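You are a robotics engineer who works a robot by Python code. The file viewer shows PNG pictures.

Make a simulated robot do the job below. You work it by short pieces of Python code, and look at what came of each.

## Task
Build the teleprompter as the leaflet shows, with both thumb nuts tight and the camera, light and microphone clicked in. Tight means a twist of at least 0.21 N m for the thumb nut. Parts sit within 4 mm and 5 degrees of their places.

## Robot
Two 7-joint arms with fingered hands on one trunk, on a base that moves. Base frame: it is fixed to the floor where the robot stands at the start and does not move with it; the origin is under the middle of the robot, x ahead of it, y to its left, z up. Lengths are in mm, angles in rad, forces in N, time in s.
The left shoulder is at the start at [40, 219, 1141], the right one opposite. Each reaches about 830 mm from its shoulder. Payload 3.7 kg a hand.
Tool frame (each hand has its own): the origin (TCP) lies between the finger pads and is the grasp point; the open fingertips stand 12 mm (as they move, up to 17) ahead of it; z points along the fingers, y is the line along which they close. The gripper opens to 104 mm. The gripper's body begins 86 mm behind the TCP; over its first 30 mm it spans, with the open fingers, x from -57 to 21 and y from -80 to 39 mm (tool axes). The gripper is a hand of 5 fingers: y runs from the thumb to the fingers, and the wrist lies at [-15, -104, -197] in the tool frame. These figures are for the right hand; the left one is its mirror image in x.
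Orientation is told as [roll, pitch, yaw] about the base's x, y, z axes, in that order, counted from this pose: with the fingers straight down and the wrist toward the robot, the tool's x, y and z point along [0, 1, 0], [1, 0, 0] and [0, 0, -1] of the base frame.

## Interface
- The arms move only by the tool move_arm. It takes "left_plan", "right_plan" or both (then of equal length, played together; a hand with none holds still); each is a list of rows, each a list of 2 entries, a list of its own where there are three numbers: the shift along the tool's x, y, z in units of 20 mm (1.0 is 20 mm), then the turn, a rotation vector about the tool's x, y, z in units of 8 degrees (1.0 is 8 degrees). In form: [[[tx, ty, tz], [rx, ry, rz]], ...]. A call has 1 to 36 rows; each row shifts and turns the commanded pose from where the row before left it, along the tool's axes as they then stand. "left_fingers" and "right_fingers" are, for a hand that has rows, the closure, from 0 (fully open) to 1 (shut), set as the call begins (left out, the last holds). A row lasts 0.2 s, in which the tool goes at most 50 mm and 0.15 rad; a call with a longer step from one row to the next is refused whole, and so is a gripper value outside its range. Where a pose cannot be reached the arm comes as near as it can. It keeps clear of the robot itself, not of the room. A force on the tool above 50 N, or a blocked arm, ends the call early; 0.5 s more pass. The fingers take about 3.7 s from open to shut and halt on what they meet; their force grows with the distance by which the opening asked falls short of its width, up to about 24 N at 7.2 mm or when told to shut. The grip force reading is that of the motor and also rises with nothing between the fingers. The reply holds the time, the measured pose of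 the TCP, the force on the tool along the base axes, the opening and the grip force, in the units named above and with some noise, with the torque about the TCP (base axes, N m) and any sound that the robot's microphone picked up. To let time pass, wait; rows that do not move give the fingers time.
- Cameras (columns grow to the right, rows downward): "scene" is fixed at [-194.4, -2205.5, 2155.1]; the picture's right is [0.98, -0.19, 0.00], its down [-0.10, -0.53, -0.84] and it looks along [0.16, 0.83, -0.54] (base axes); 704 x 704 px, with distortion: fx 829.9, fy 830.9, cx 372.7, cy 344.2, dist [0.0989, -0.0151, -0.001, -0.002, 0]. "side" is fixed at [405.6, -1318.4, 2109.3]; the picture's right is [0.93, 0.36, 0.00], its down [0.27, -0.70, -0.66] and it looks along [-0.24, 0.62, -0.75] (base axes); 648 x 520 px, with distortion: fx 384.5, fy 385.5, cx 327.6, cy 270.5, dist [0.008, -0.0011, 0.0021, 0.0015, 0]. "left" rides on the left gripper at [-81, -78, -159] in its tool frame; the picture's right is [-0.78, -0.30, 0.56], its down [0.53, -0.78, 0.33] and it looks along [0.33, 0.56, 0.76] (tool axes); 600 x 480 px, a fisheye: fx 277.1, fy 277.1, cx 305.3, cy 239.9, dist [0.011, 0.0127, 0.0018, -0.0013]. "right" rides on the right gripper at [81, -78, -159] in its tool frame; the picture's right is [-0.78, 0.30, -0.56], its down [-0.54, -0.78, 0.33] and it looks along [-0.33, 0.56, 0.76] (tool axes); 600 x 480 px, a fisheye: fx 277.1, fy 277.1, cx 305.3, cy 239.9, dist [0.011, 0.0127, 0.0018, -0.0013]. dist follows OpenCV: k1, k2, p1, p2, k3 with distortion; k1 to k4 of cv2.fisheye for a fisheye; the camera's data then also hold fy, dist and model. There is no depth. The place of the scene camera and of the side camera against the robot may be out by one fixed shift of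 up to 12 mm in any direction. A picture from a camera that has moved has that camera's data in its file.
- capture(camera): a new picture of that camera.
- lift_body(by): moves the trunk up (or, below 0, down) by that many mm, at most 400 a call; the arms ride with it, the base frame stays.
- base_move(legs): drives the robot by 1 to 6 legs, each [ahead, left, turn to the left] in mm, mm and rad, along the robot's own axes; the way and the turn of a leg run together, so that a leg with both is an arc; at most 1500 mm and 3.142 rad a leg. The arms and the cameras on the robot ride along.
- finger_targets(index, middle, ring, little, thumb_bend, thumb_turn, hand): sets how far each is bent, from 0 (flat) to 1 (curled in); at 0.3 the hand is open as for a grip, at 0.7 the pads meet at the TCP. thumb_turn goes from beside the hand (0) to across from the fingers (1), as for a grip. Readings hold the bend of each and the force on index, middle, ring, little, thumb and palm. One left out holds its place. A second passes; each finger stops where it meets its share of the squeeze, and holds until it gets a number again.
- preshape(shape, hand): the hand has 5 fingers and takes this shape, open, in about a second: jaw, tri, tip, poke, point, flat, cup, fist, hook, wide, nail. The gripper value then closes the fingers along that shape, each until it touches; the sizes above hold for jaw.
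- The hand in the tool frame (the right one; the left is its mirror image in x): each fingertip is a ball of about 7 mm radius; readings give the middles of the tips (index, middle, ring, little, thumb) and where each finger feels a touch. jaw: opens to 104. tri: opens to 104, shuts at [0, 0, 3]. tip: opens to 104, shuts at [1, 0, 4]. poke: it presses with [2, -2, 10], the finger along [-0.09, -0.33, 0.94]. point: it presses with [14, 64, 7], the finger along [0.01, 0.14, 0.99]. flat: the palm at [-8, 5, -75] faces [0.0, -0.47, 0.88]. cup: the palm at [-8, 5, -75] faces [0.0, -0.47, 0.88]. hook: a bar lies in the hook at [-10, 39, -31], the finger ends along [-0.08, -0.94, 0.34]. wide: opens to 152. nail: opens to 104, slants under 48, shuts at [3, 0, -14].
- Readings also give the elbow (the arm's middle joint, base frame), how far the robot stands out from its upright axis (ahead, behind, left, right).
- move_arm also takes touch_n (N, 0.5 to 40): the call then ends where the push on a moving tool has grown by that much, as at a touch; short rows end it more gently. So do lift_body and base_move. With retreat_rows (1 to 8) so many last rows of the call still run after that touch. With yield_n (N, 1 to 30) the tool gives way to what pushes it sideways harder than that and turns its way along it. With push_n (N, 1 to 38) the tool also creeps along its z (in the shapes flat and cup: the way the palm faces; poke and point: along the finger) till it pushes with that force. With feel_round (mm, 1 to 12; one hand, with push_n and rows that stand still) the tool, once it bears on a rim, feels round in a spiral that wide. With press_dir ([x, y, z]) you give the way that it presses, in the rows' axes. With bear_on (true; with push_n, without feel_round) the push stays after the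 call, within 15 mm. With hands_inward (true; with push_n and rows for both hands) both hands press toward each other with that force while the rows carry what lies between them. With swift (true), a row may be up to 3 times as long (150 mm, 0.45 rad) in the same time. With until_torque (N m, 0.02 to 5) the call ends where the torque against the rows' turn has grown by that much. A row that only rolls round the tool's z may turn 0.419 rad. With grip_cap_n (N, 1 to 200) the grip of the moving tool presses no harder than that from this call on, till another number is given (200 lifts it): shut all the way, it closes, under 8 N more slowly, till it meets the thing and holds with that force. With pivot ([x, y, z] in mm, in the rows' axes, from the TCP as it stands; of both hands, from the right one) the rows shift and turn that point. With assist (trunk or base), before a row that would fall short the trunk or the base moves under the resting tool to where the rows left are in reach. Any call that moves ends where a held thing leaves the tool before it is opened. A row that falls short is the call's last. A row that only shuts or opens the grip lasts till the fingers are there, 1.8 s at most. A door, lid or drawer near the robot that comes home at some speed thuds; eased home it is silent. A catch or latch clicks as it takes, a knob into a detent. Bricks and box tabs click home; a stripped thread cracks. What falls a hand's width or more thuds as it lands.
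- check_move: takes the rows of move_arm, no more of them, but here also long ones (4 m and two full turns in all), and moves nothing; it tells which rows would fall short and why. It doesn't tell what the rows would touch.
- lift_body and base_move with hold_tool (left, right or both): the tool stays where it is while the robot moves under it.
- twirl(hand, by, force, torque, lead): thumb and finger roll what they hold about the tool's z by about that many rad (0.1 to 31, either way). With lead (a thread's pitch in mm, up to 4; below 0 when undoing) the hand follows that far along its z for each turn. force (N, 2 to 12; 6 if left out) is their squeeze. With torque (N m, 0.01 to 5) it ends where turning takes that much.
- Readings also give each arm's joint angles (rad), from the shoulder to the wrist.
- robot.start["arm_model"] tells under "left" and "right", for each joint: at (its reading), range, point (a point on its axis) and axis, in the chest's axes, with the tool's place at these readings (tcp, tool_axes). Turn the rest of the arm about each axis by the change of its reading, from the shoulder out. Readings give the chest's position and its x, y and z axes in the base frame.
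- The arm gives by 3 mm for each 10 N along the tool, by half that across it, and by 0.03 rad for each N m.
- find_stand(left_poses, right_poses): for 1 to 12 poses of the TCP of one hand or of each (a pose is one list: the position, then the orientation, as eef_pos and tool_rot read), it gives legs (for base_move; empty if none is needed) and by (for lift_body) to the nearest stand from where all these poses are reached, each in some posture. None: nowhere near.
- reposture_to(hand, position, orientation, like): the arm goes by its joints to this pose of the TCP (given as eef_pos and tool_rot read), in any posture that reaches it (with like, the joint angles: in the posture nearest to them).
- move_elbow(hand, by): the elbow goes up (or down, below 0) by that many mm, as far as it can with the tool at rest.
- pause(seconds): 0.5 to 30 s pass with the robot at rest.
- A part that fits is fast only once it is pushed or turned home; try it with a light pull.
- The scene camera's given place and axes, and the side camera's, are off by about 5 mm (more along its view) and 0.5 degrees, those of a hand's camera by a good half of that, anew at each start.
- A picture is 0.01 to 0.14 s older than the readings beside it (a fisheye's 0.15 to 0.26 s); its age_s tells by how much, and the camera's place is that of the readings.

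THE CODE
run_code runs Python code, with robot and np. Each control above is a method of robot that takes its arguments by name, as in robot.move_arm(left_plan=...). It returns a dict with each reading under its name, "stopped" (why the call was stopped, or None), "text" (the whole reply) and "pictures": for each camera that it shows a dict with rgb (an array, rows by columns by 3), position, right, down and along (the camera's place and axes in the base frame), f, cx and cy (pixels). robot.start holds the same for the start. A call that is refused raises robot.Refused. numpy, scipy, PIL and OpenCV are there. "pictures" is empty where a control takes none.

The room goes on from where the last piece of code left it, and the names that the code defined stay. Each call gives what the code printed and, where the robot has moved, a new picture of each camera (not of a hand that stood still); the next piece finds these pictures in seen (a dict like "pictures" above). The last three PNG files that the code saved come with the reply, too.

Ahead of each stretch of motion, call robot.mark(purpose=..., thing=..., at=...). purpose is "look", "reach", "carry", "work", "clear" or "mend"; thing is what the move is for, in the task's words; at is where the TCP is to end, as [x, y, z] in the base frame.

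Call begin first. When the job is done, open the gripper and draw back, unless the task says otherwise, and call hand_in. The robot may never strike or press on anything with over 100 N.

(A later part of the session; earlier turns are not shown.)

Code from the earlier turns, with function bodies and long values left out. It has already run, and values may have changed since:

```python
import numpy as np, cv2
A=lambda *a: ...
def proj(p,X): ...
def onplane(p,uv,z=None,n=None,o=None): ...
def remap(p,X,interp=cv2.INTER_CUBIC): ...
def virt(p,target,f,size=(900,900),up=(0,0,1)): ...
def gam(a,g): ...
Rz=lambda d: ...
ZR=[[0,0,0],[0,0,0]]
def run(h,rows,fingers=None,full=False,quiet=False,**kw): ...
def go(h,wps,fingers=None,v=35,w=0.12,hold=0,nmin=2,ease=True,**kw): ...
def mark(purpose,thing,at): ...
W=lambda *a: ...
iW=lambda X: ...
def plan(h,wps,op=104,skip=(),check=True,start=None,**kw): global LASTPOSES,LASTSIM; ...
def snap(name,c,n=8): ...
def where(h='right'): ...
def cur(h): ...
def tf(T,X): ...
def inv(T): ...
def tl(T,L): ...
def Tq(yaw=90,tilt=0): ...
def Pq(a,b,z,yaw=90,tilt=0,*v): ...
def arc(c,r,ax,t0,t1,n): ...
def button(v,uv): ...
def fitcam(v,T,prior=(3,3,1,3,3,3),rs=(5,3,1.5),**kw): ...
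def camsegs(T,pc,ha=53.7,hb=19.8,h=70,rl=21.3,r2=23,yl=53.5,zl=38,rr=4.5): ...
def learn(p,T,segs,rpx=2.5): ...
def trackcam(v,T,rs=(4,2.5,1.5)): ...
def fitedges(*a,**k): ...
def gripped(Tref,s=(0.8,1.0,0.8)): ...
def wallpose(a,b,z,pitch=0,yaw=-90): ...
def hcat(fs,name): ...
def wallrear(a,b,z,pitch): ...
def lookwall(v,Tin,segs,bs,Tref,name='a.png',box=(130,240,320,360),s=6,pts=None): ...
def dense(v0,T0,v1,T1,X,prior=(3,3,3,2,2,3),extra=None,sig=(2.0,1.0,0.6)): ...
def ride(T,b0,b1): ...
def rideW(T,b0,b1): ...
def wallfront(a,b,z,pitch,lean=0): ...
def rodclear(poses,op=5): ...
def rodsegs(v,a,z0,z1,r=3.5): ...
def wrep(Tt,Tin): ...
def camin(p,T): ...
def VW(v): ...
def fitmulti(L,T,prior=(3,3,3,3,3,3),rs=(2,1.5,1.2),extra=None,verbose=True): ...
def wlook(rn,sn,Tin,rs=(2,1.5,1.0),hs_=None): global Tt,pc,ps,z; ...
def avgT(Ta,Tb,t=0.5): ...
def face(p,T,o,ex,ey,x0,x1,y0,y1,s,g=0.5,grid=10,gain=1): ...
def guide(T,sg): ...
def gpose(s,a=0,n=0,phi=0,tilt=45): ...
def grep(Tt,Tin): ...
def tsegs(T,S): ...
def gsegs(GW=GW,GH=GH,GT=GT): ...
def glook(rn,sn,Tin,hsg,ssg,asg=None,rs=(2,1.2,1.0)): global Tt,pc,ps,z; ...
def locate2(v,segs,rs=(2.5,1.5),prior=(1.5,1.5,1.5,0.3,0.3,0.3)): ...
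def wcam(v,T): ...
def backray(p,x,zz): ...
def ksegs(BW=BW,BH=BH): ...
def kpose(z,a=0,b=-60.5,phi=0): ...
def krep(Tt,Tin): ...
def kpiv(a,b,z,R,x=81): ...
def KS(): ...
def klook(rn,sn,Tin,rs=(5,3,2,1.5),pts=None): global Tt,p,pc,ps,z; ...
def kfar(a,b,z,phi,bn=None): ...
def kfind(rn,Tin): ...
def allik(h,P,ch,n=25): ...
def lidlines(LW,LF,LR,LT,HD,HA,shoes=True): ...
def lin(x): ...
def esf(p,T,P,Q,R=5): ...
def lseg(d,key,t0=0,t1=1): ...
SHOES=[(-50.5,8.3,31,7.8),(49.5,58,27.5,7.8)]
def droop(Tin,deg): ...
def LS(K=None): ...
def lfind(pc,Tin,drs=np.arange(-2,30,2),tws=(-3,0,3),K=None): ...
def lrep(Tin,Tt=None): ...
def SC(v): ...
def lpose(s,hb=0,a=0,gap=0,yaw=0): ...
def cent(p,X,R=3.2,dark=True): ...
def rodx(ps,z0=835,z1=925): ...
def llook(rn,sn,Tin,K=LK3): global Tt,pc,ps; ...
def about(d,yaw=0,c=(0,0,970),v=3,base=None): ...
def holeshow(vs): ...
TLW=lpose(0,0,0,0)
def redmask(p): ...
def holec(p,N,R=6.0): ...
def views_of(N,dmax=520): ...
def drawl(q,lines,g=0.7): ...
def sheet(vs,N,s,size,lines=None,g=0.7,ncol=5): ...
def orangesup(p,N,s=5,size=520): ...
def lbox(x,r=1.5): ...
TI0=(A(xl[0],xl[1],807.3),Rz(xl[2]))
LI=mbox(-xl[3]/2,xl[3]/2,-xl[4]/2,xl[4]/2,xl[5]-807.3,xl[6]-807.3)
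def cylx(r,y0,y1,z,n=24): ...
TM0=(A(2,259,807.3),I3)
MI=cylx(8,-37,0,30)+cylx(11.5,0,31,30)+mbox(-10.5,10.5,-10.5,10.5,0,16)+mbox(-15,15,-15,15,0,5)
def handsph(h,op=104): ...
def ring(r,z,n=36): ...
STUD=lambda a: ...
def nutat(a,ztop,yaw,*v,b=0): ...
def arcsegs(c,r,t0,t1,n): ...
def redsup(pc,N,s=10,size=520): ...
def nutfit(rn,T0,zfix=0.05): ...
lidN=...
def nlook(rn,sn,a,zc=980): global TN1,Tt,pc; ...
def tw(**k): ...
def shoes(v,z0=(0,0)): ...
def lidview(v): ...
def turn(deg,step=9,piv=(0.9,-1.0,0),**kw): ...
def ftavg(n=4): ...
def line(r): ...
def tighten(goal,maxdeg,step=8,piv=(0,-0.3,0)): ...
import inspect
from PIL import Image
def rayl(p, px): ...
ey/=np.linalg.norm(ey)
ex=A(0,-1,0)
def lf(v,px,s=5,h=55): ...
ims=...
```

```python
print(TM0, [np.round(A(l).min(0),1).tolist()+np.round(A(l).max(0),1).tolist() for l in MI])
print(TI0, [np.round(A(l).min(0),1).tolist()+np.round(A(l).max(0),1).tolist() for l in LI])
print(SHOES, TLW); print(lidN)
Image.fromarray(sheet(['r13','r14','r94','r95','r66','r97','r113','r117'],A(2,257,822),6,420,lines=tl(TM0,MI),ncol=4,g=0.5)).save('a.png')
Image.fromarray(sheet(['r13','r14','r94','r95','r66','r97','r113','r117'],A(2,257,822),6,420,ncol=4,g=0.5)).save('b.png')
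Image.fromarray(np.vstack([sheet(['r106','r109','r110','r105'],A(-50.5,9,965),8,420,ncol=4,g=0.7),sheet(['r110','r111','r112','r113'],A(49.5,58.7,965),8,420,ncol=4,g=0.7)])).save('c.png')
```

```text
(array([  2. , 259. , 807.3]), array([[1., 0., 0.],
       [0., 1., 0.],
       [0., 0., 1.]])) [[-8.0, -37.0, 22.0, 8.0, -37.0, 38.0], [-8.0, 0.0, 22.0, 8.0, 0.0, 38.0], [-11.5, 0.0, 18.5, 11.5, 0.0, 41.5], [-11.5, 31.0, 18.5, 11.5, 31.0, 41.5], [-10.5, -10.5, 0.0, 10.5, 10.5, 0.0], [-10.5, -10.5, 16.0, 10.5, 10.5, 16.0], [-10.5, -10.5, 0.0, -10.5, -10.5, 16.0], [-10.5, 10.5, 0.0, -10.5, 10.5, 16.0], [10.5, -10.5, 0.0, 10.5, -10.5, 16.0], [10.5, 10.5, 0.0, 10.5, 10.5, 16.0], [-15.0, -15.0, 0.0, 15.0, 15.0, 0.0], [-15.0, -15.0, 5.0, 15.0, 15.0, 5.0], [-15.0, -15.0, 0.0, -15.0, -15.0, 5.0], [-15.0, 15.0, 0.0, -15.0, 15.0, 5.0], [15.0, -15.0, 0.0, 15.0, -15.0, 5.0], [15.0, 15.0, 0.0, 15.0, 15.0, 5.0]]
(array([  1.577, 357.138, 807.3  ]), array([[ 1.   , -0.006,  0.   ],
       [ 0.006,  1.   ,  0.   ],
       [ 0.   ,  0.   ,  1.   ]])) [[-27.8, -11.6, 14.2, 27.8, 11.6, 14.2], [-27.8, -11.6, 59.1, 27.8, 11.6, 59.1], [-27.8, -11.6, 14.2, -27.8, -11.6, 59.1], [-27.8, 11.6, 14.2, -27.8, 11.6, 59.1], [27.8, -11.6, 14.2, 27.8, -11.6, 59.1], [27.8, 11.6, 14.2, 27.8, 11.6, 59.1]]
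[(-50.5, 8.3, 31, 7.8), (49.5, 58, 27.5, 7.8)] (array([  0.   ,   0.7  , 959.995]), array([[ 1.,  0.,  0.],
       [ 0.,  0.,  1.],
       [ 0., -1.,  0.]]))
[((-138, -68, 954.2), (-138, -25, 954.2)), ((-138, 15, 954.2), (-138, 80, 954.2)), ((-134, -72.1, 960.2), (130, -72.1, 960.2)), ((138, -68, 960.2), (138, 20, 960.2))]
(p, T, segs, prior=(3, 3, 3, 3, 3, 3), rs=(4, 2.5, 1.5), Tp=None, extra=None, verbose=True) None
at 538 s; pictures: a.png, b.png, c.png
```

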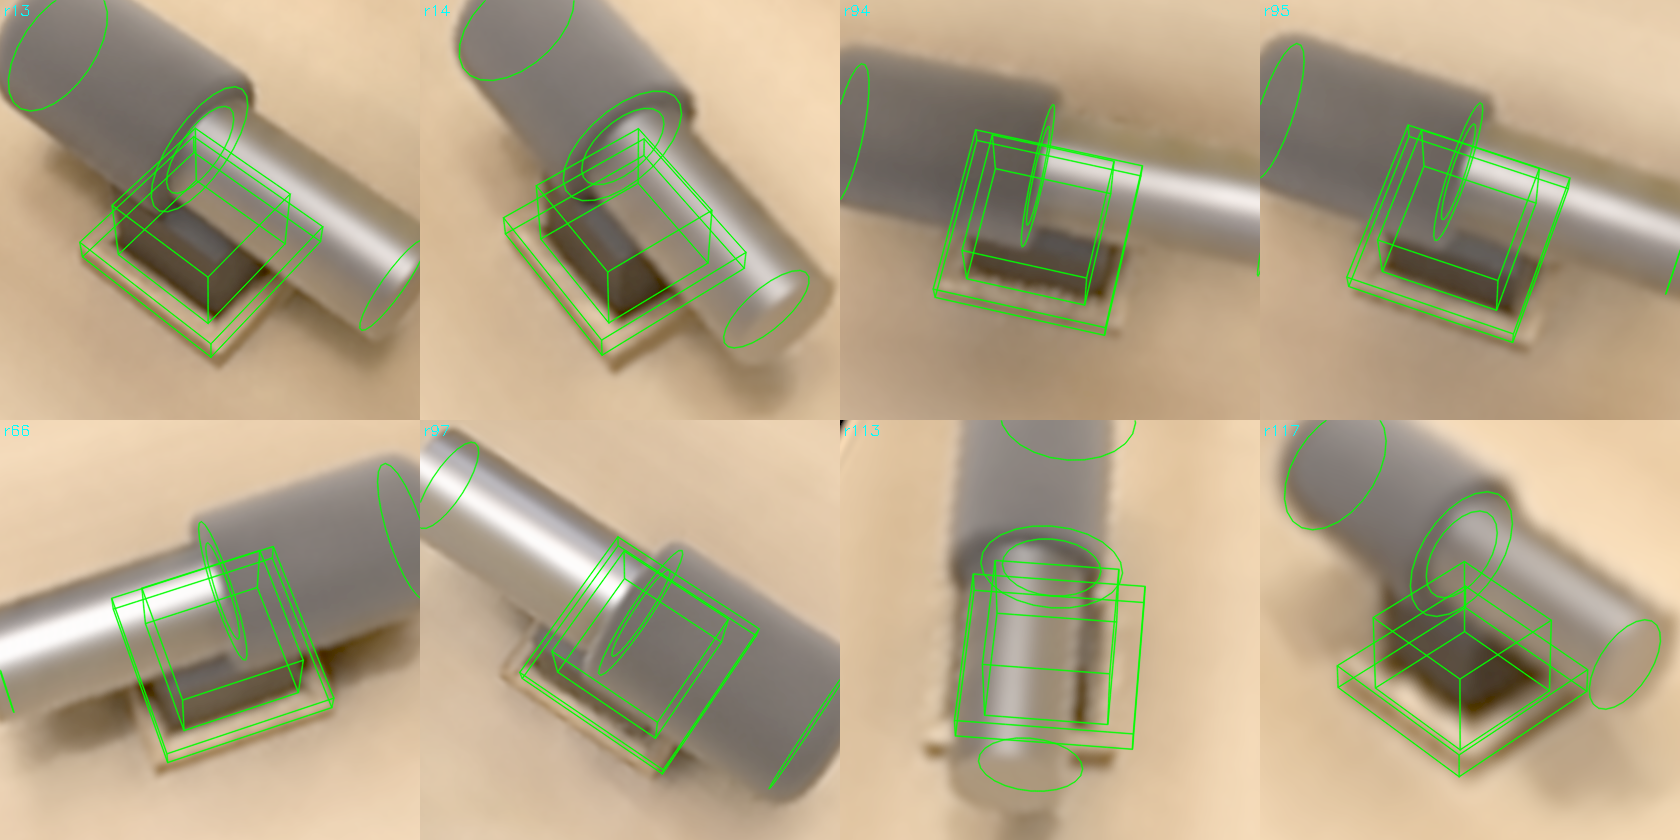

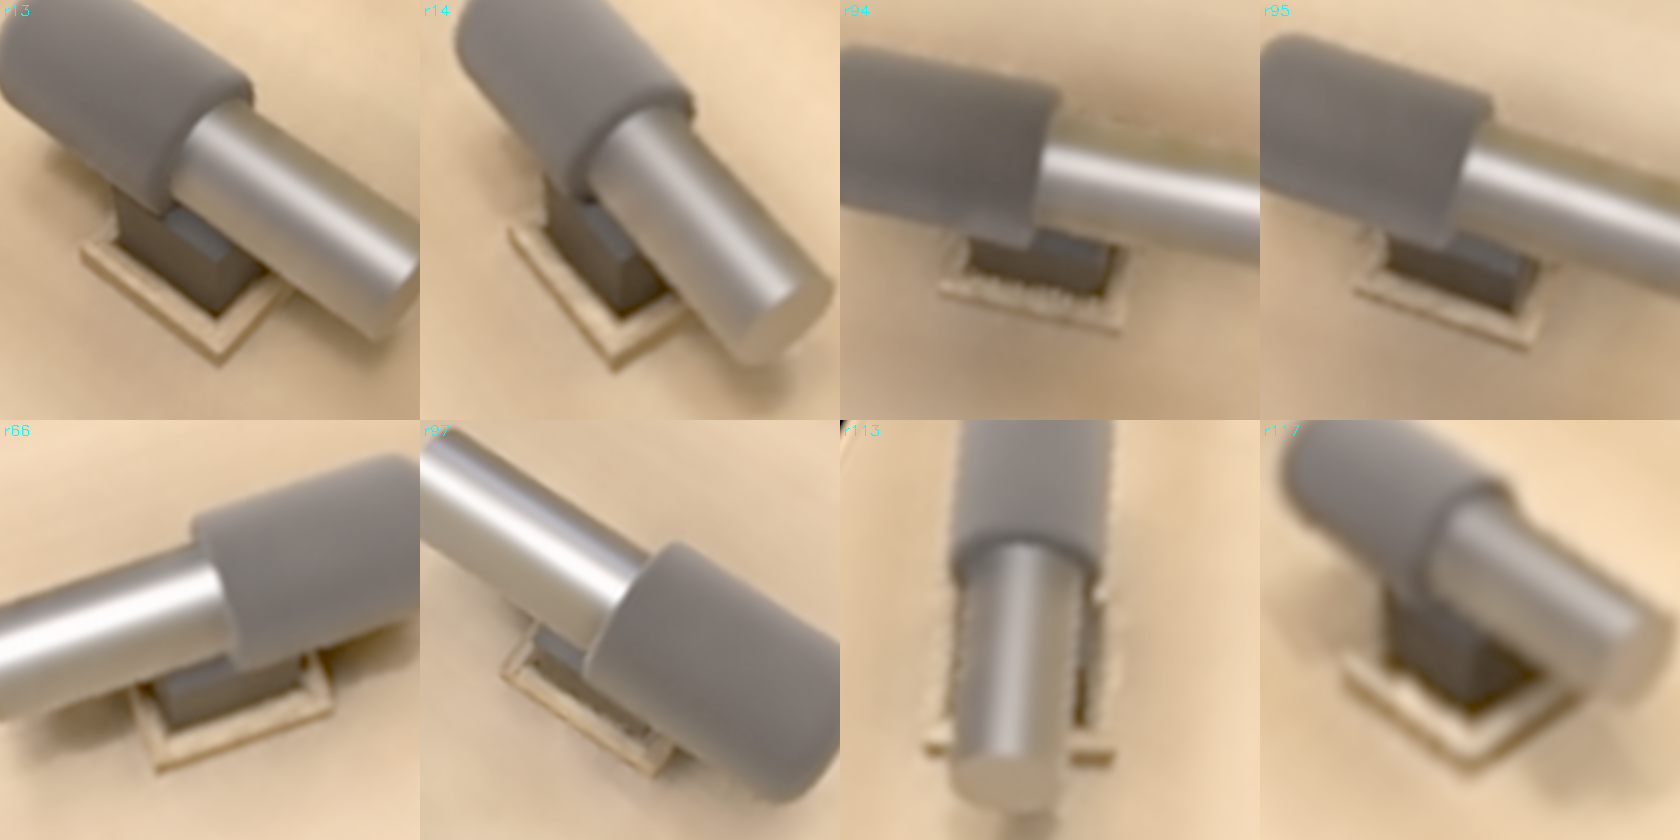

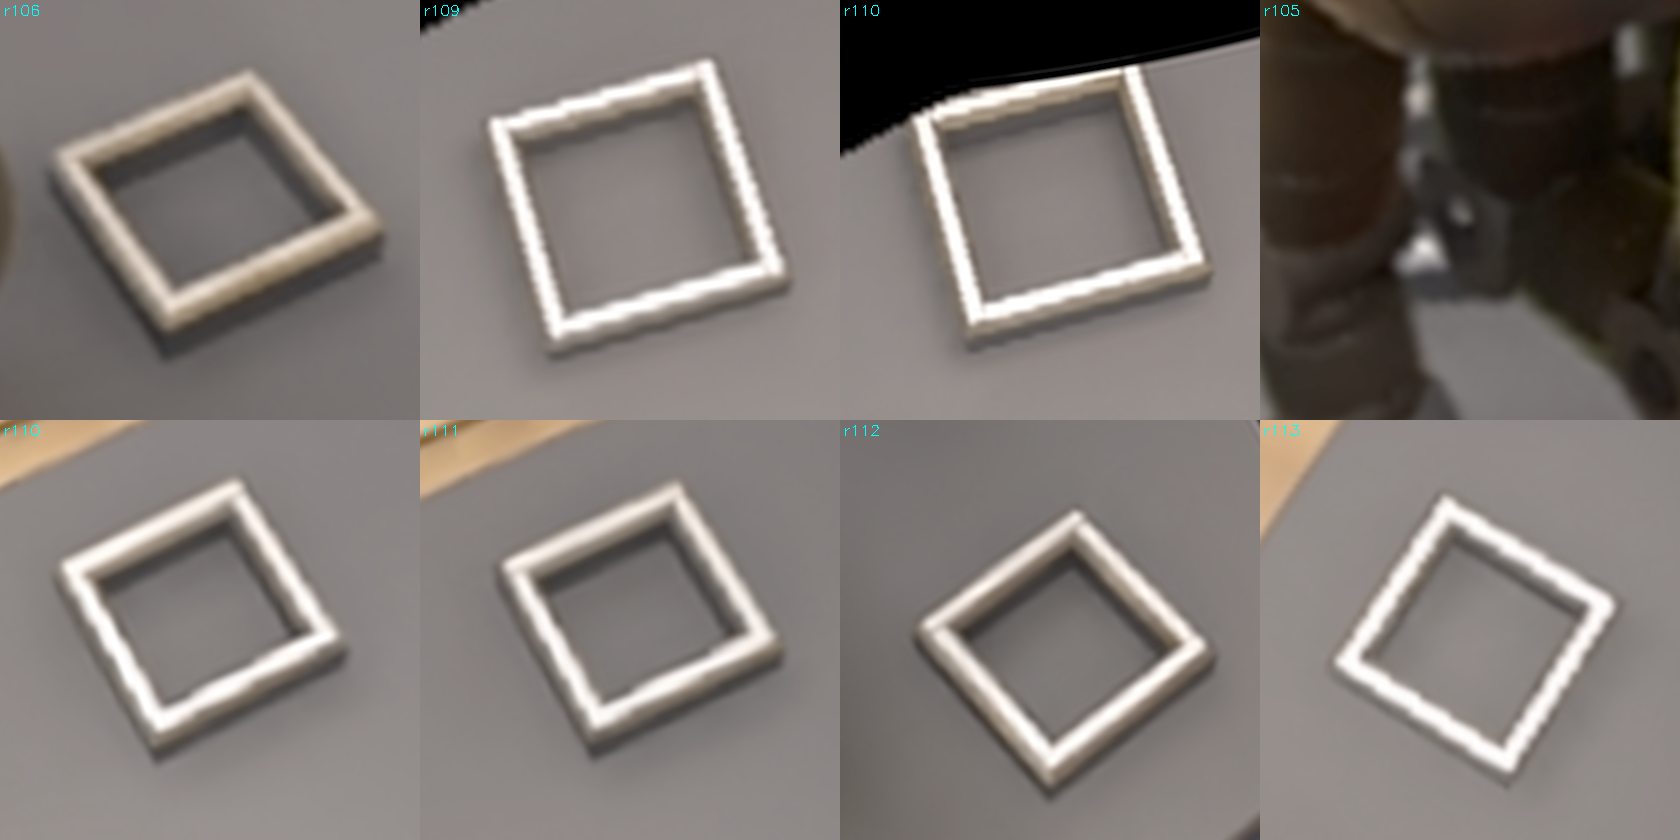

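```python
from scipy.optimize import least_squares
from scipy.ndimage import map_coordinates
MP=dict(h=30.7,r1=8.7,L1=39.,r2=12.5,b0=0.,L2=38.,rb=7.,w=11.,hf=16.,wo=15.5,hh=5.)
def micsdf(X,P,holder=True):
    r=np.hypot(X[...,0],X[...,2]-P['h']); y=X[...,1]
    d1=np.maximum(r-P['r1'],np.maximum(-P['L1']-y,y-5))
    q1=r-(P['r2']-P['rb']); q2=y-(P['L2']-P['rb']); d2=np.maximum(np.hypot(np.maximum(q1,0),np.maximum(q2,0))+np.minimum(np.maximum(q1,q2),0)-P['rb'],P['b0']-y)
    d3=np.maximum(np.maximum(abs(X[...,0]),abs(y))-P['w'],abs(X[...,2]-P['hf']/2)-P['hf']/2)
    d=np.minimum(np.minimum(d1,d2),d3)
    if holder:
        m=np.maximum(abs(X[...,0]),abs(y)); d=np.minimum(d,np.maximum(abs(m-P['wo']+1.5)-1.5,abs(X[...,2]-P['hh']/2)-P['hh']/2))
    return d
def micedges(P,c,holder=True):
    """points, tangents, labels (mic frame), camera at c"""
    X=[];Tn=[];Lb=[]
    def add(x,t,l): X.append(x);Tn.append(t);Lb.append(l)
    d=A(c[0],c[2]-P['h']); D=np.linalg.norm(d); th0=np.arctan2(d[1],d[0])
    for r,ys,l in ((P['r1'],np.linspace(-36,-3,12),'tube'),(P['r2'],np.linspace(4,28,10),'foam')):
        for s in (-1,1):
            th=th0+s*np.arccos(r/D)
            for y in ys: add([r*np.cos(th),y,P['h']+r*np.sin(th)],[0,1,0],l)
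    for t in np.linspace(-1.1,1.1,7):
        th=th0+t+(np.pi if c[1]<-39 else 0); add([(P['r1']-.3)*np.cos(th),-P['L1']+.1,P['h']+(P['r1']-.3)*np.sin(th)],[-np.sin(th),0,np.cos(th)],'end')
        th=th0+t*(1 if c[1]<0 else 0.6); r=P['r1'] if c[1]<0 else P['r2']-0.6; add([r*np.cos(th),P['b0'],P['h']+r*np.sin(th)],[-np.sin(th),0,np.cos(th)],'junc')
    cc=A(0,P['L2']-P['rb'],P['h']); v=c-cc; v/=np.linalg.norm(v); e1=A(0,1.,0)-v*v[1]; e1/=np.linalg.norm(e1); e2=np.cross(v,e1)
    for t in np.linspace(-1.2,1.2,11):
        n=e1*np.cos(t)+e2*np.sin(t); u=A(n[0],0,n[2]); u/=np.linalg.norm(u)+1e-9; add(cc+u*(P['r2']-P['rb'])+n*P['rb'],np.cross(v,n),'nose')
    w=P['w']; sx=np.sign(c[0]); sy=np.sign(c[1])
    for z in np.linspace(6.5 if holder else 2,14,4 if holder else 6):
        add([sx*w,-sy*w,z],[0,0,1],'fv'); add([-sx*w,sy*w,z],[0,0,1],'fv')
    for t in np.linspace(-8,8,6):
        add([sx*w,t,P['hf']],[0,1,0],'ft')
        if holder:
            add([sx*P['wo'],t*1.5,P['hh']],[0,1,0],'ho'); add([t*1.5,sy*P['wo'],P['hh']],[1,0,0],'ho')
        else:
            add([sx*w,t,0],[0,1,0],'fb'); add([t,sy*w,0],[1,0,0],'fb')
    return np.array(X,float),np.array(Tn,float),np.array(Lb)
def edgefind(p,Xw,Tw,rs,mask=None):
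    u=proj(p,Xw); t=proj(p,Xw+Tw*0.5)-u; t/=np.linalg.norm(t,axis=1)[:,None]; n=np.c_[-t[:,1],t[:,0]]
    s=np.arange(-rs-0.75,rs+0.76,0.125); im=np.sqrt(p['rgb'].astype(np.float32)/255)*255
    pr=0
    for k in (-0.7,0,0.7):
        G=u[:,None]+n[:,None]*s[None,:,None]+t[:,None]*k
        pr=pr+np.stack([map_coordinates(im[...,ch],[G[...,1],G[...,0]],order=1,mode='nearest') for ch in range(3)],-1)/3
    g=np.linalg.norm(pr[:,12:]-pr[:,:-12],axis=2); ss=s[6:-6]; i=g.argmax(1); gm=g.max(1)
    okk=(i>0)&(i<len(ss)-1)&(gm>7)&(pr.sum(2).min(1)>60)
    if mask is not None: okk&=~mask[np.clip(u[:,1].round().astype(int),0,479),np.clip(u[:,0].round().astype(int),0,599)]
    return u+n*ss[i][:,None],n,okk
def visible(X,c,sdf):
    d=c-X; d/=np.linalg.norm(d,axis=1)[:,None]; return sdf(X[:,None]+d[:,None]*np.arange(1,70,1.0)[None,:,None]).min(1)>-0.65
vs=['r13','r14','r94','r95','r66','r97','r98','r99','r82','r83','r113','r117','r109','r110']
PV={v:VW(v) for v in vs}; keys=['h','r1','L1','r2','b0','L2','rb','w','hf','wo']; sig=A(3,1,3,1,2,3,2,1,2,1)
P0=dict(MP); x=np.r_[2,257.5,0,[MP[k] for k in keys],np.zeros(3*len(vs))]
x[13+3*vs.index('r113')]=-3; x[13+3*vs.index('r117'):][:2]=(1.5,1.5)
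def unpack(x):
    P=dict(MP); P.update(zip(keys,x[3:13])); return P,[(A(x[0],x[1],807.3)+x[13+3*i:16+3*i],Rz(x[2])) for i in range(len(vs))]
for rs in (4,3,2,1.5,1.2):
    P,Ts=unpack(x); obs=[]
    for v,T in zip(vs,Ts):
        c=tf(inv(T),PV[v]['position']); X,Tn,Lb=micedges(P,c); u,n,okk=edgefind(PV[v],tf(T,X),Tn@T[1].T,rs); okk&=visible(X,c,lambda Y:micsdf(Y,P))
        if rs>2: okk&=np.isin(Lb,['tube','foam','nose','end','junc'])
        obs.append((c,u,n,okk))
    def res(x):
        P,Ts=unpack(x); o=[]
        for v,T,(c,u,n,okk) in zip(vs,Ts,obs):
            X,_,_=micedges(P,c); o.append((((proj(PV[v],tf(T,X))-u)*n).sum(1))[okk]/0.4)
        return np.concatenate(o+[(x[3:13]-A(*[P0[k] for k in keys]))/sig,x[13:]/2.0])
    s_=least_squares(res,x,loss='soft_l1',max_nfev=12); x=s_.x
    print(rs,np.median(abs(s_.fun)).round(2),x[:3].round(2),dict(zip(keys,x[3:13].round(1).tolist())))
print(x[13:].reshape(-1,3).round(1))
P,Ts=unpack(x)
def micdraw(p,T,P,holder=True,s=5,size=420,g=0.5,N=None,extra=None):
    c=tf(inv(T),p['position']); X,Tn,Lb=micedges(P,c,holder); vv=visible(X,c,lambda Y:micsdf(Y,P,holder)); N=tf(T,A(0,0,22)) if N is None else N
    q=virt(p,N,np.linalg.norm(p['position']-N)*s,(size,size),up=T[1][:,2]); im=drawl(q,extra,g)
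    for u in proj(q,tf(T,X[vv])): cv2.circle(im,(int(round(u[0]*16)),int(round(u[1]*16))),20,(0,255,0),-1,cv2.LINE_AA,4)
    return im
ims=[micdraw(PV[v],T,P) for v,T in zip(vs,Ts)][:12]
Image.fromarray(np.vstack([np.hstack(ims[i:i+4]) for i in (0,4,8)])).save('a.png')
```

```text
4 0.49 [  2.53 257.07   0.15] {'h': 32.6, 'r1': 9.0, 'L1': 38.3, 'r2': 12.8, 'b0': 0.3, 'L2': 37.3, 'rb': 6.1, 'w': 11.0, 'hf': 16.0, 'wo': 15.5}
3 0.47 [  2.59 257.42   0.12] {'h': 32.4, 'r1': 8.9, 'L1': 38.8, 'r2': 12.8, 'b0': -0.0, 'L2': 37.1, 'rb': 6.2, 'w': 11.0, 'hf': 16.0, 'wo': 15.5}
2 0.53 [  2.66 256.89   0.1 ] {'h': 31.1, 'r1': 9.0, 'L1': 38.1, 'r2': 12.9, 'b0': 0.7, 'L2': 37.9, 'rb': 5.9, 'w': 11.6, 'hf': 13.9, 'wo': 15.9}
1.5 0.5 [  2.68 256.85   0.1 ] {'h': 30.7, 'r1': 8.9, 'L1': 38.0, 'r2': 12.9, 'b0': 0.9, 'L2': 38.1, 'rb': 6.0, 'w': 11.7, 'hf': 11.2, 'wo': 16.0}
1.2 0.46 [  2.7  256.99   0.12] {'h': 30.5, 'r1': 8.9, 'L1': 38.0, 'r2': 12.9, 'b0': 0.9, 'L2': 38.2, 'rb': 6.0, 'w': 11.8, 'hf': 9.5, 'wo': 15.9}
[[-0.7  0.1  1.1]
 [-0.3 -1.4  1. ]
 [ 0.2  0.2  1.2]
 [-0.7 -0.6  0.4]
 [-0.   0.   0.4]
 [ 0.4 -0.1  1.8]
 [ 0.6 -0.7  2.6]
 [-0.3 -0.   1.4]
 [ 0.5 -0.1 -1.9]
 [ 0.4 -1.3  1.1]
 [-5.2 -0.5 -1.3]
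 [ 2.6  2.4 -2.1]
 [ 0.8  0.9  1. ]
 [-0.6  2.   0.5]]
at 538 s; pictures: a.png
```

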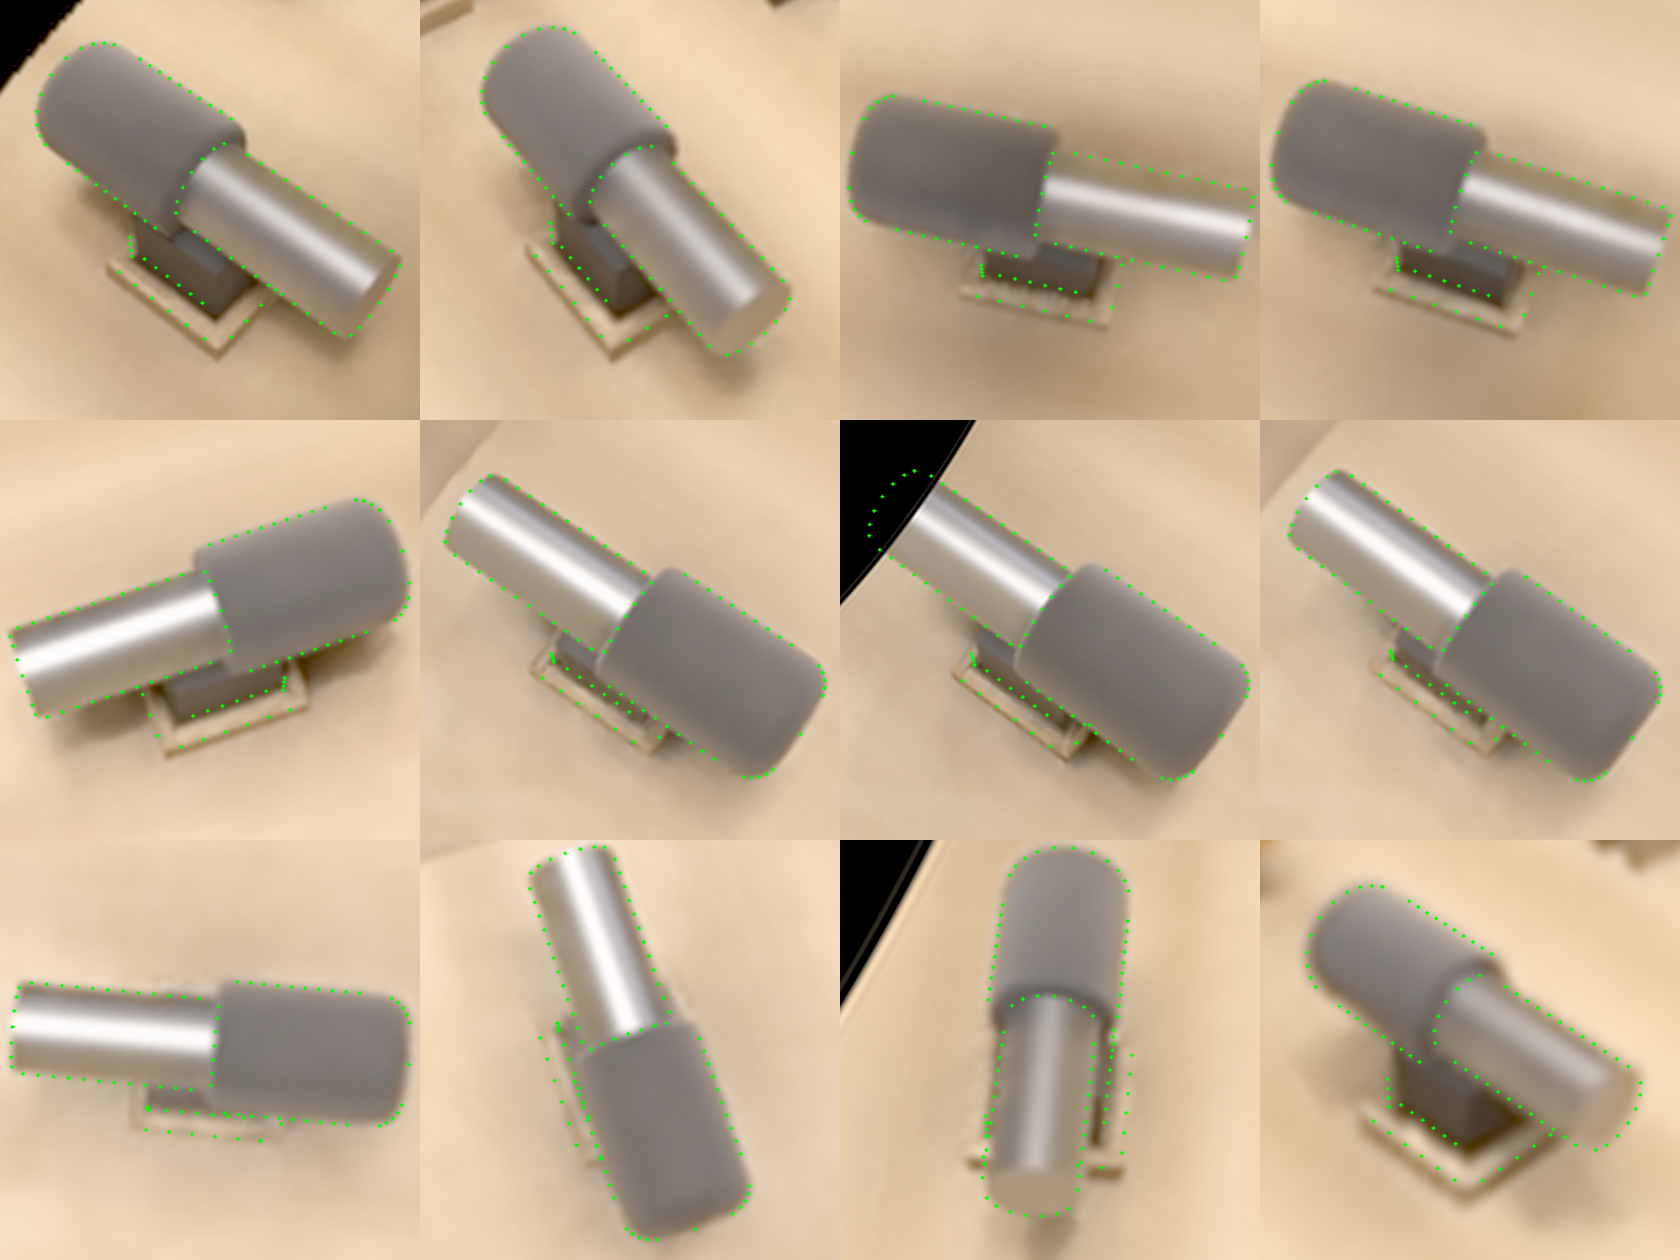

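```python
clk={'r13':[('f',-1,-1,1,216,261),('h',-1,-1,1,218,351),('h',-1,-1,0,218,365),('h',-1,1,1,81,246)],
'r14':[('f',-1,-1,1,203,261),('h',-1,-1,1,194,354),('h',-1,-1,0,195,371),('h',-1,1,1,90,229)],
'r95':[('f',-1,-1,1,260,277),('h',-1,-1,0,268,349),('h',-1,1,0,95,292)],
'r66':[('f',1,-1,1,166,278),('h',1,-1,0,160,352),('h',1,1,0,333,293)],
'r97':[('h',1,-1,0,83,258),('h',1,1,0,235,358)],
'r117':[('h',-1,-1,1,206,332),('h',-1,-1,0,206,355),('f',-1,-1,1,209,225)],
'r113':[('h',-1,-1,1,85,322),('h',1,-1,1,273,332),('h',1,-1,0,272,347)]}
QV={v:virt(PV[v],A(2,257,822),np.linalg.norm(PV[v]['position']-A(2,257,822))*6,(420,420)) for v in clk}
x[3+keys.index('hf')]=19; x[3]=32.4
for rs in (2,1.5,1.2):
    P,Ts=unpack(x); obs=[]
    for v,T in zip(vs,Ts):
        c=tf(inv(T),PV[v]['position']); X,Tn,Lb=micedges(P,c); u,n,okk=edgefind(PV[v],tf(T,X),Tn@T[1].T,rs); okk&=visible(X,c,lambda Y:micsdf(Y,P))
        okk&=np.isin(Lb,['tube','foam','nose','end','junc']+(['fv'] if v in('r13','r14','r117','r95') else []))
        obs.append((c,u,n,okk))
    def res(x):
        P,Ts=unpack(x); o=[]
        for v,T,(c,u,n,okk) in zip(vs,Ts,obs):
            X,_,_=micedges(P,c); o.append((((proj(PV[v],tf(T,X))-u)*n).sum(1))[okk]/0.4)
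            for k,sx,sy,top,uu,vv in clk.get(v,[]):
                w=P['w'] if k=='f' else P['wo']; o.append((proj(QV[v],tf(T,A(sx*w,sy*w,top*(P['hf'] if k=='f' else 5))))-A(uu,vv))/2)
        return np.concatenate(o+[(x[3:13]-A(*[P0[k] for k in keys]))/sig/2,x[13:]/2.0])
    s_=least_squares(res,x,loss='soft_l1',max_nfev=12); x=s_.x
    print(rs,np.median(abs(s_.fun)).round(2),x[:3].round(2),dict(zip(keys,x[3:13].round(1).tolist())))
print(x[13:].reshape(-1,3).round(1))
P,Ts=unpack(x); MP=P; TM0=(A(x[0],x[1],807.3),Rz(x[2]))
ims=[micdraw(PV[v],T,P) for v,T in zip(vs,Ts)][:12]
Image.fromarray(np.vstack([np.hstack(ims[i:i+4]) for i in (0,4,8)])).save('a.png')
```

```text
2 0.45 [  2.64 257.22   0.09] {'h': 30.8, 'r1': 9.0, 'L1': 38.2, 'r2': 12.9, 'b0': 0.7, 'L2': 37.9, 'rb': 6.2, 'w': 11.1, 'hf': 23.3, 'wo': 15.6}
1.5 0.42 [  2.67 257.24   0.14] {'h': 30.8, 'r1': 8.9, 'L1': 38.2, 'r2': 12.9, 'b0': 0.6, 'L2': 37.8, 'rb': 6.0, 'w': 11.1, 'hf': 23.3, 'wo': 15.6}
1.2 0.43 [  2.67 257.28   0.16] {'h': 30.7, 'r1': 8.9, 'L1': 38.2, 'r2': 12.8, 'b0': 0.6, 'L2': 37.7, 'rb': 5.9, 'w': 11.1, 'hf': 23.2, 'wo': 15.6}
[[-0.8 -0.   1.1]
 [-0.4 -1.7  1.1]
 [ 0.   0.3  1.6]
 [-1.  -0.6  0.9]
 [ 0.2  0.1  0.6]
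 [ 0.6  0.   2. ]
 [ 0.9 -0.6  3. ]
 [-0.1  0.1  1.8]
 [ 0.4 -0.  -2.2]
 [ 0.2 -1.4  0.2]
 [-4.8 -1.2 -0.7]
 [ 3.1  3.2 -2.8]
 [ 0.8  1.5  0.2]
 [-0.6  1.7  0.6]]
at 538 s; pictures: a.png
```

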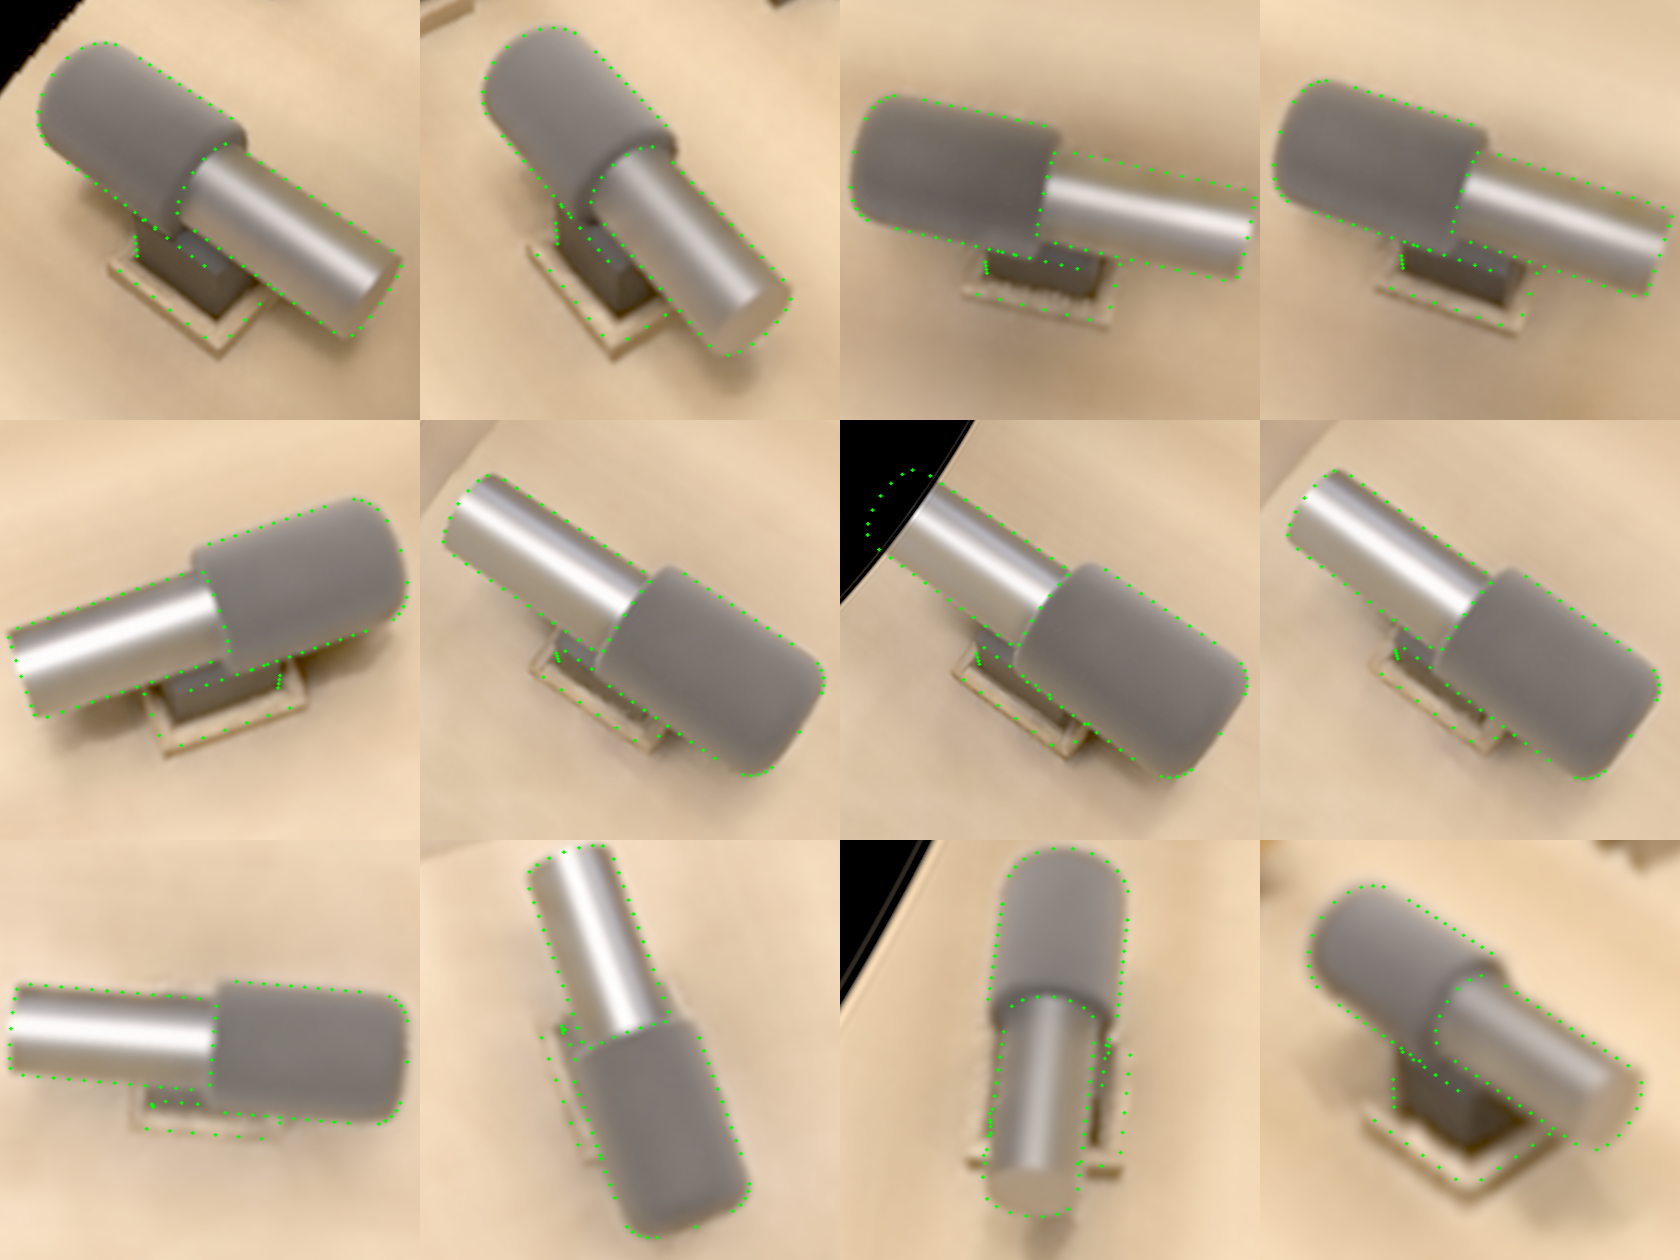

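```python
MP.update(h=31.,r1=9.,L1=38.1,r2=12.9,b0=0.5,L2=37.8,rb=6.,w=11.,hf=23.2,wo=15.6)
wps=[Pq(-122,2,1012,40),Pq(-25,195,1005,10),Pq(2.7,240.7,925,0),Pq(2.7,240.7,872,0)]
rows=plan('right',wps,op=42,skip=('nutN',)); print(len(rows),LASTSIM)
print(Tq(0,0))
```

```text
right rows 14 clear (14.7, 'lid', 0, 0) ikerr 0.0 margin 0.14 q [ 0.63  1.26 -1.15  2.19  0.42 -1.11  1.35]
check: every row is in reach
14 ((14.7, 'lid', 0, 0), np.float64(4.3712772417592065e-06), np.float64(0.1390444910551647), array([ 0.632,  1.263, -1.155,  2.187,  0.42 , -1.112,  1.35 ]), True)
[[ 0.  1.  0.]
 [ 1.  0.  0.]
 [ 0.  0. -1.]]
at 538 s; pictures: scene, side
```

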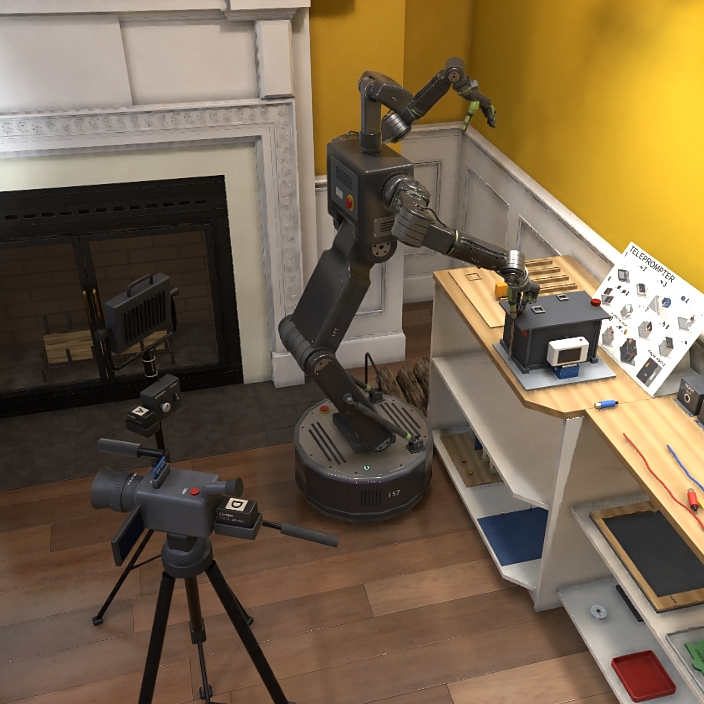

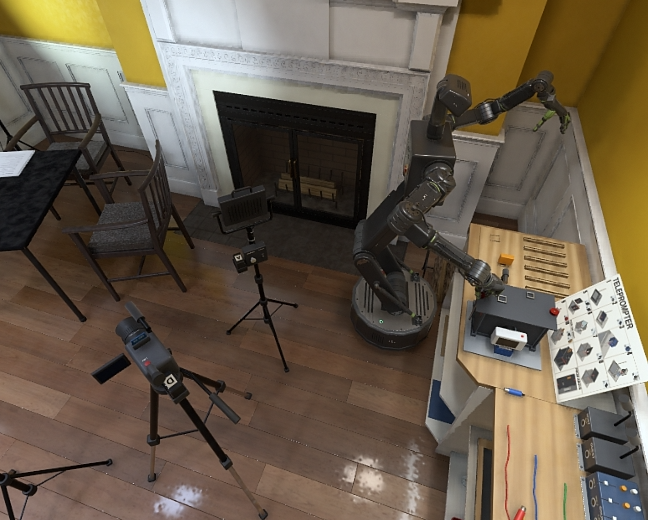

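```python
wps=[Pq(-123,0,1005,43,0,14),Pq(-85,65,1015,32),Pq(0,205,990,6),Pq(2.7,240.7,920,0),Pq(2.7,240.7,872,0,0,25)]
rows=plan('right',wps,op=42,skip=('nutN',)); print(len(rows),LASTSIM)
print(np.round([iW(p) for p,R in LASTPOSES]))
```

```text
right rows 16 clear (9.2, 'lid', 0, 0) ikerr 0.0 margin 0.19 q [ 0.71  1.27 -1.25  2.19  0.42 -1.1   1.38]
check: every row is in reach
16 ((9.2, 'lid', 0, 0), np.float64(4.094008685802242e-06), np.float64(0.191031143892177), array([ 0.712,  1.272, -1.246,  2.187,  0.419, -1.101,  1.378]), True)
[[-123.   -0.  980.]
 [-123.   -0.  990.]
 [-120.    6. 1001.]
 [-109.   24. 1008.]
 [ -93.   51. 1012.]
 [ -76.   79. 1012.]
 [ -59.  107. 1007.]
 [ -43.  135. 1003.]
 [ -26.  163.  998.]
 [ -10.  190.  990.]
 [  -1.  211.  973.]
 [   2.  227.  946.]
 [   2.  237.  919.]
 [   3.  241.  894.]
 [   3.  241.  878.]
 [   3.  241.  872.]]
at 538 s; pictures: scene, side
```

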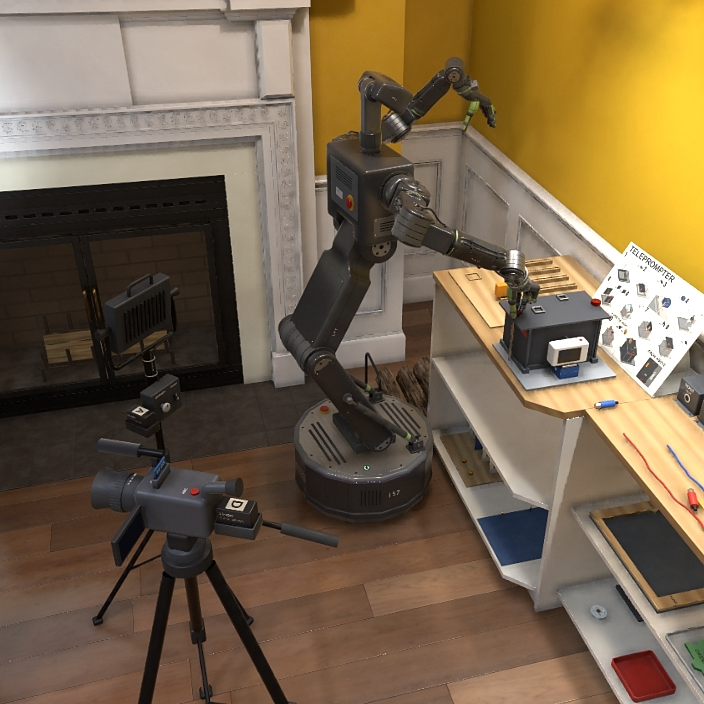

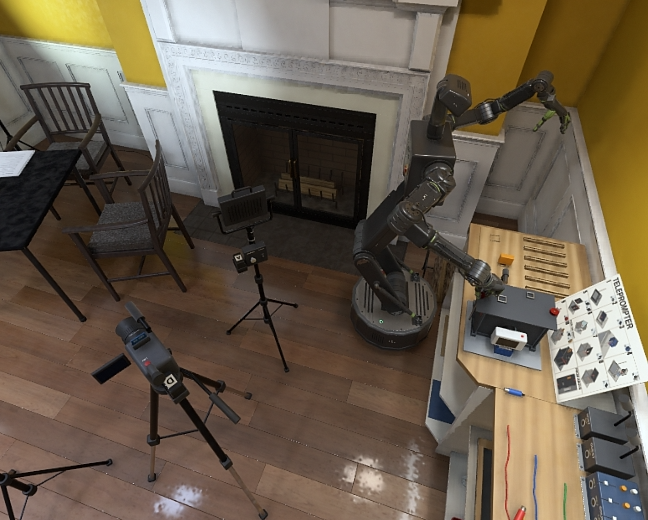

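```python
mark('clear','thumb nut',cur('right')[0])
r=run('right',[ZR]*3,0.6,grip_cap_n=200)
if r['right_opening']>36 and max(r['right_finger forces'])<1:
    mark('reach','microphone',W(2.7,240.7,872))
    r=go('right',wps,hold=1)
    snap('r118','right'); snap('s62','scene'); snap('d20','side'); print(shoes('s62'),where())
    print(r['right_fingertips'])
    Image.fromarray(lidview('s62')).save('b.png')
    Image.fromarray(micdraw(VW('r118'),TM0,MP,s=7,size=900)).save('a.png')
```

```text
t 540.4 stopped: None
  right pos [ 617.  -283.6  976.4] rot [-0.006  0.     0.821] F [-0.3  0.6 -0.7] T [0.01 0.   0.01] open 41.9 grip 0.1 ff [0.  0.1 0.  0.  0.1 0. ]
     q [ 1.161  2.143 -1.607  1.888  2.347 -0.796 -1.248] margin 0.42 chest [ 265.   163.8 1234.4]
  > left_mean force: [0.08, 0.07, -0.01]
  > right_mean force: [-0.06, -0.64, 0.0]
  > right joints allow a turn about the tool's z of: [1.396, -2.618]
t 544.2 stopped: None
  right pos [733.  -34.8 872.1] rot [ 0.002 -0.001  0.045] F [-0.8 -0.2  0.8] T [0.01 0.04 0.  ] open 42.1 grip 0.0 ff [0.  0.1 0.  0.  0.  0.1]
     q [ 0.426  1.23  -0.908  2.187  0.422 -1.148  1.279] margin 0.33 chest [ 265.8  164.6 1233.6]
  > right joints allow a turn about the tool's z of: [1.745, -4.014]
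[(np.float64(0.0), np.float64(0.7), 0.97), (np.float64(0.0), np.float64(0.2), 0.99)] (array([  7.2, 238.9, 871.9]), array([ 0.09, -0.01, -0.88]))
[[8.9, 28.2, 2.8], [-9.6, 27.2, 3.1], [-24.7, -7.8, -55.5], [-35.9, -8.5, -62.3], [-0.1, -28.3, 2.7]]
at 544 s; pictures: scene, right, side, b.png, a.png
```

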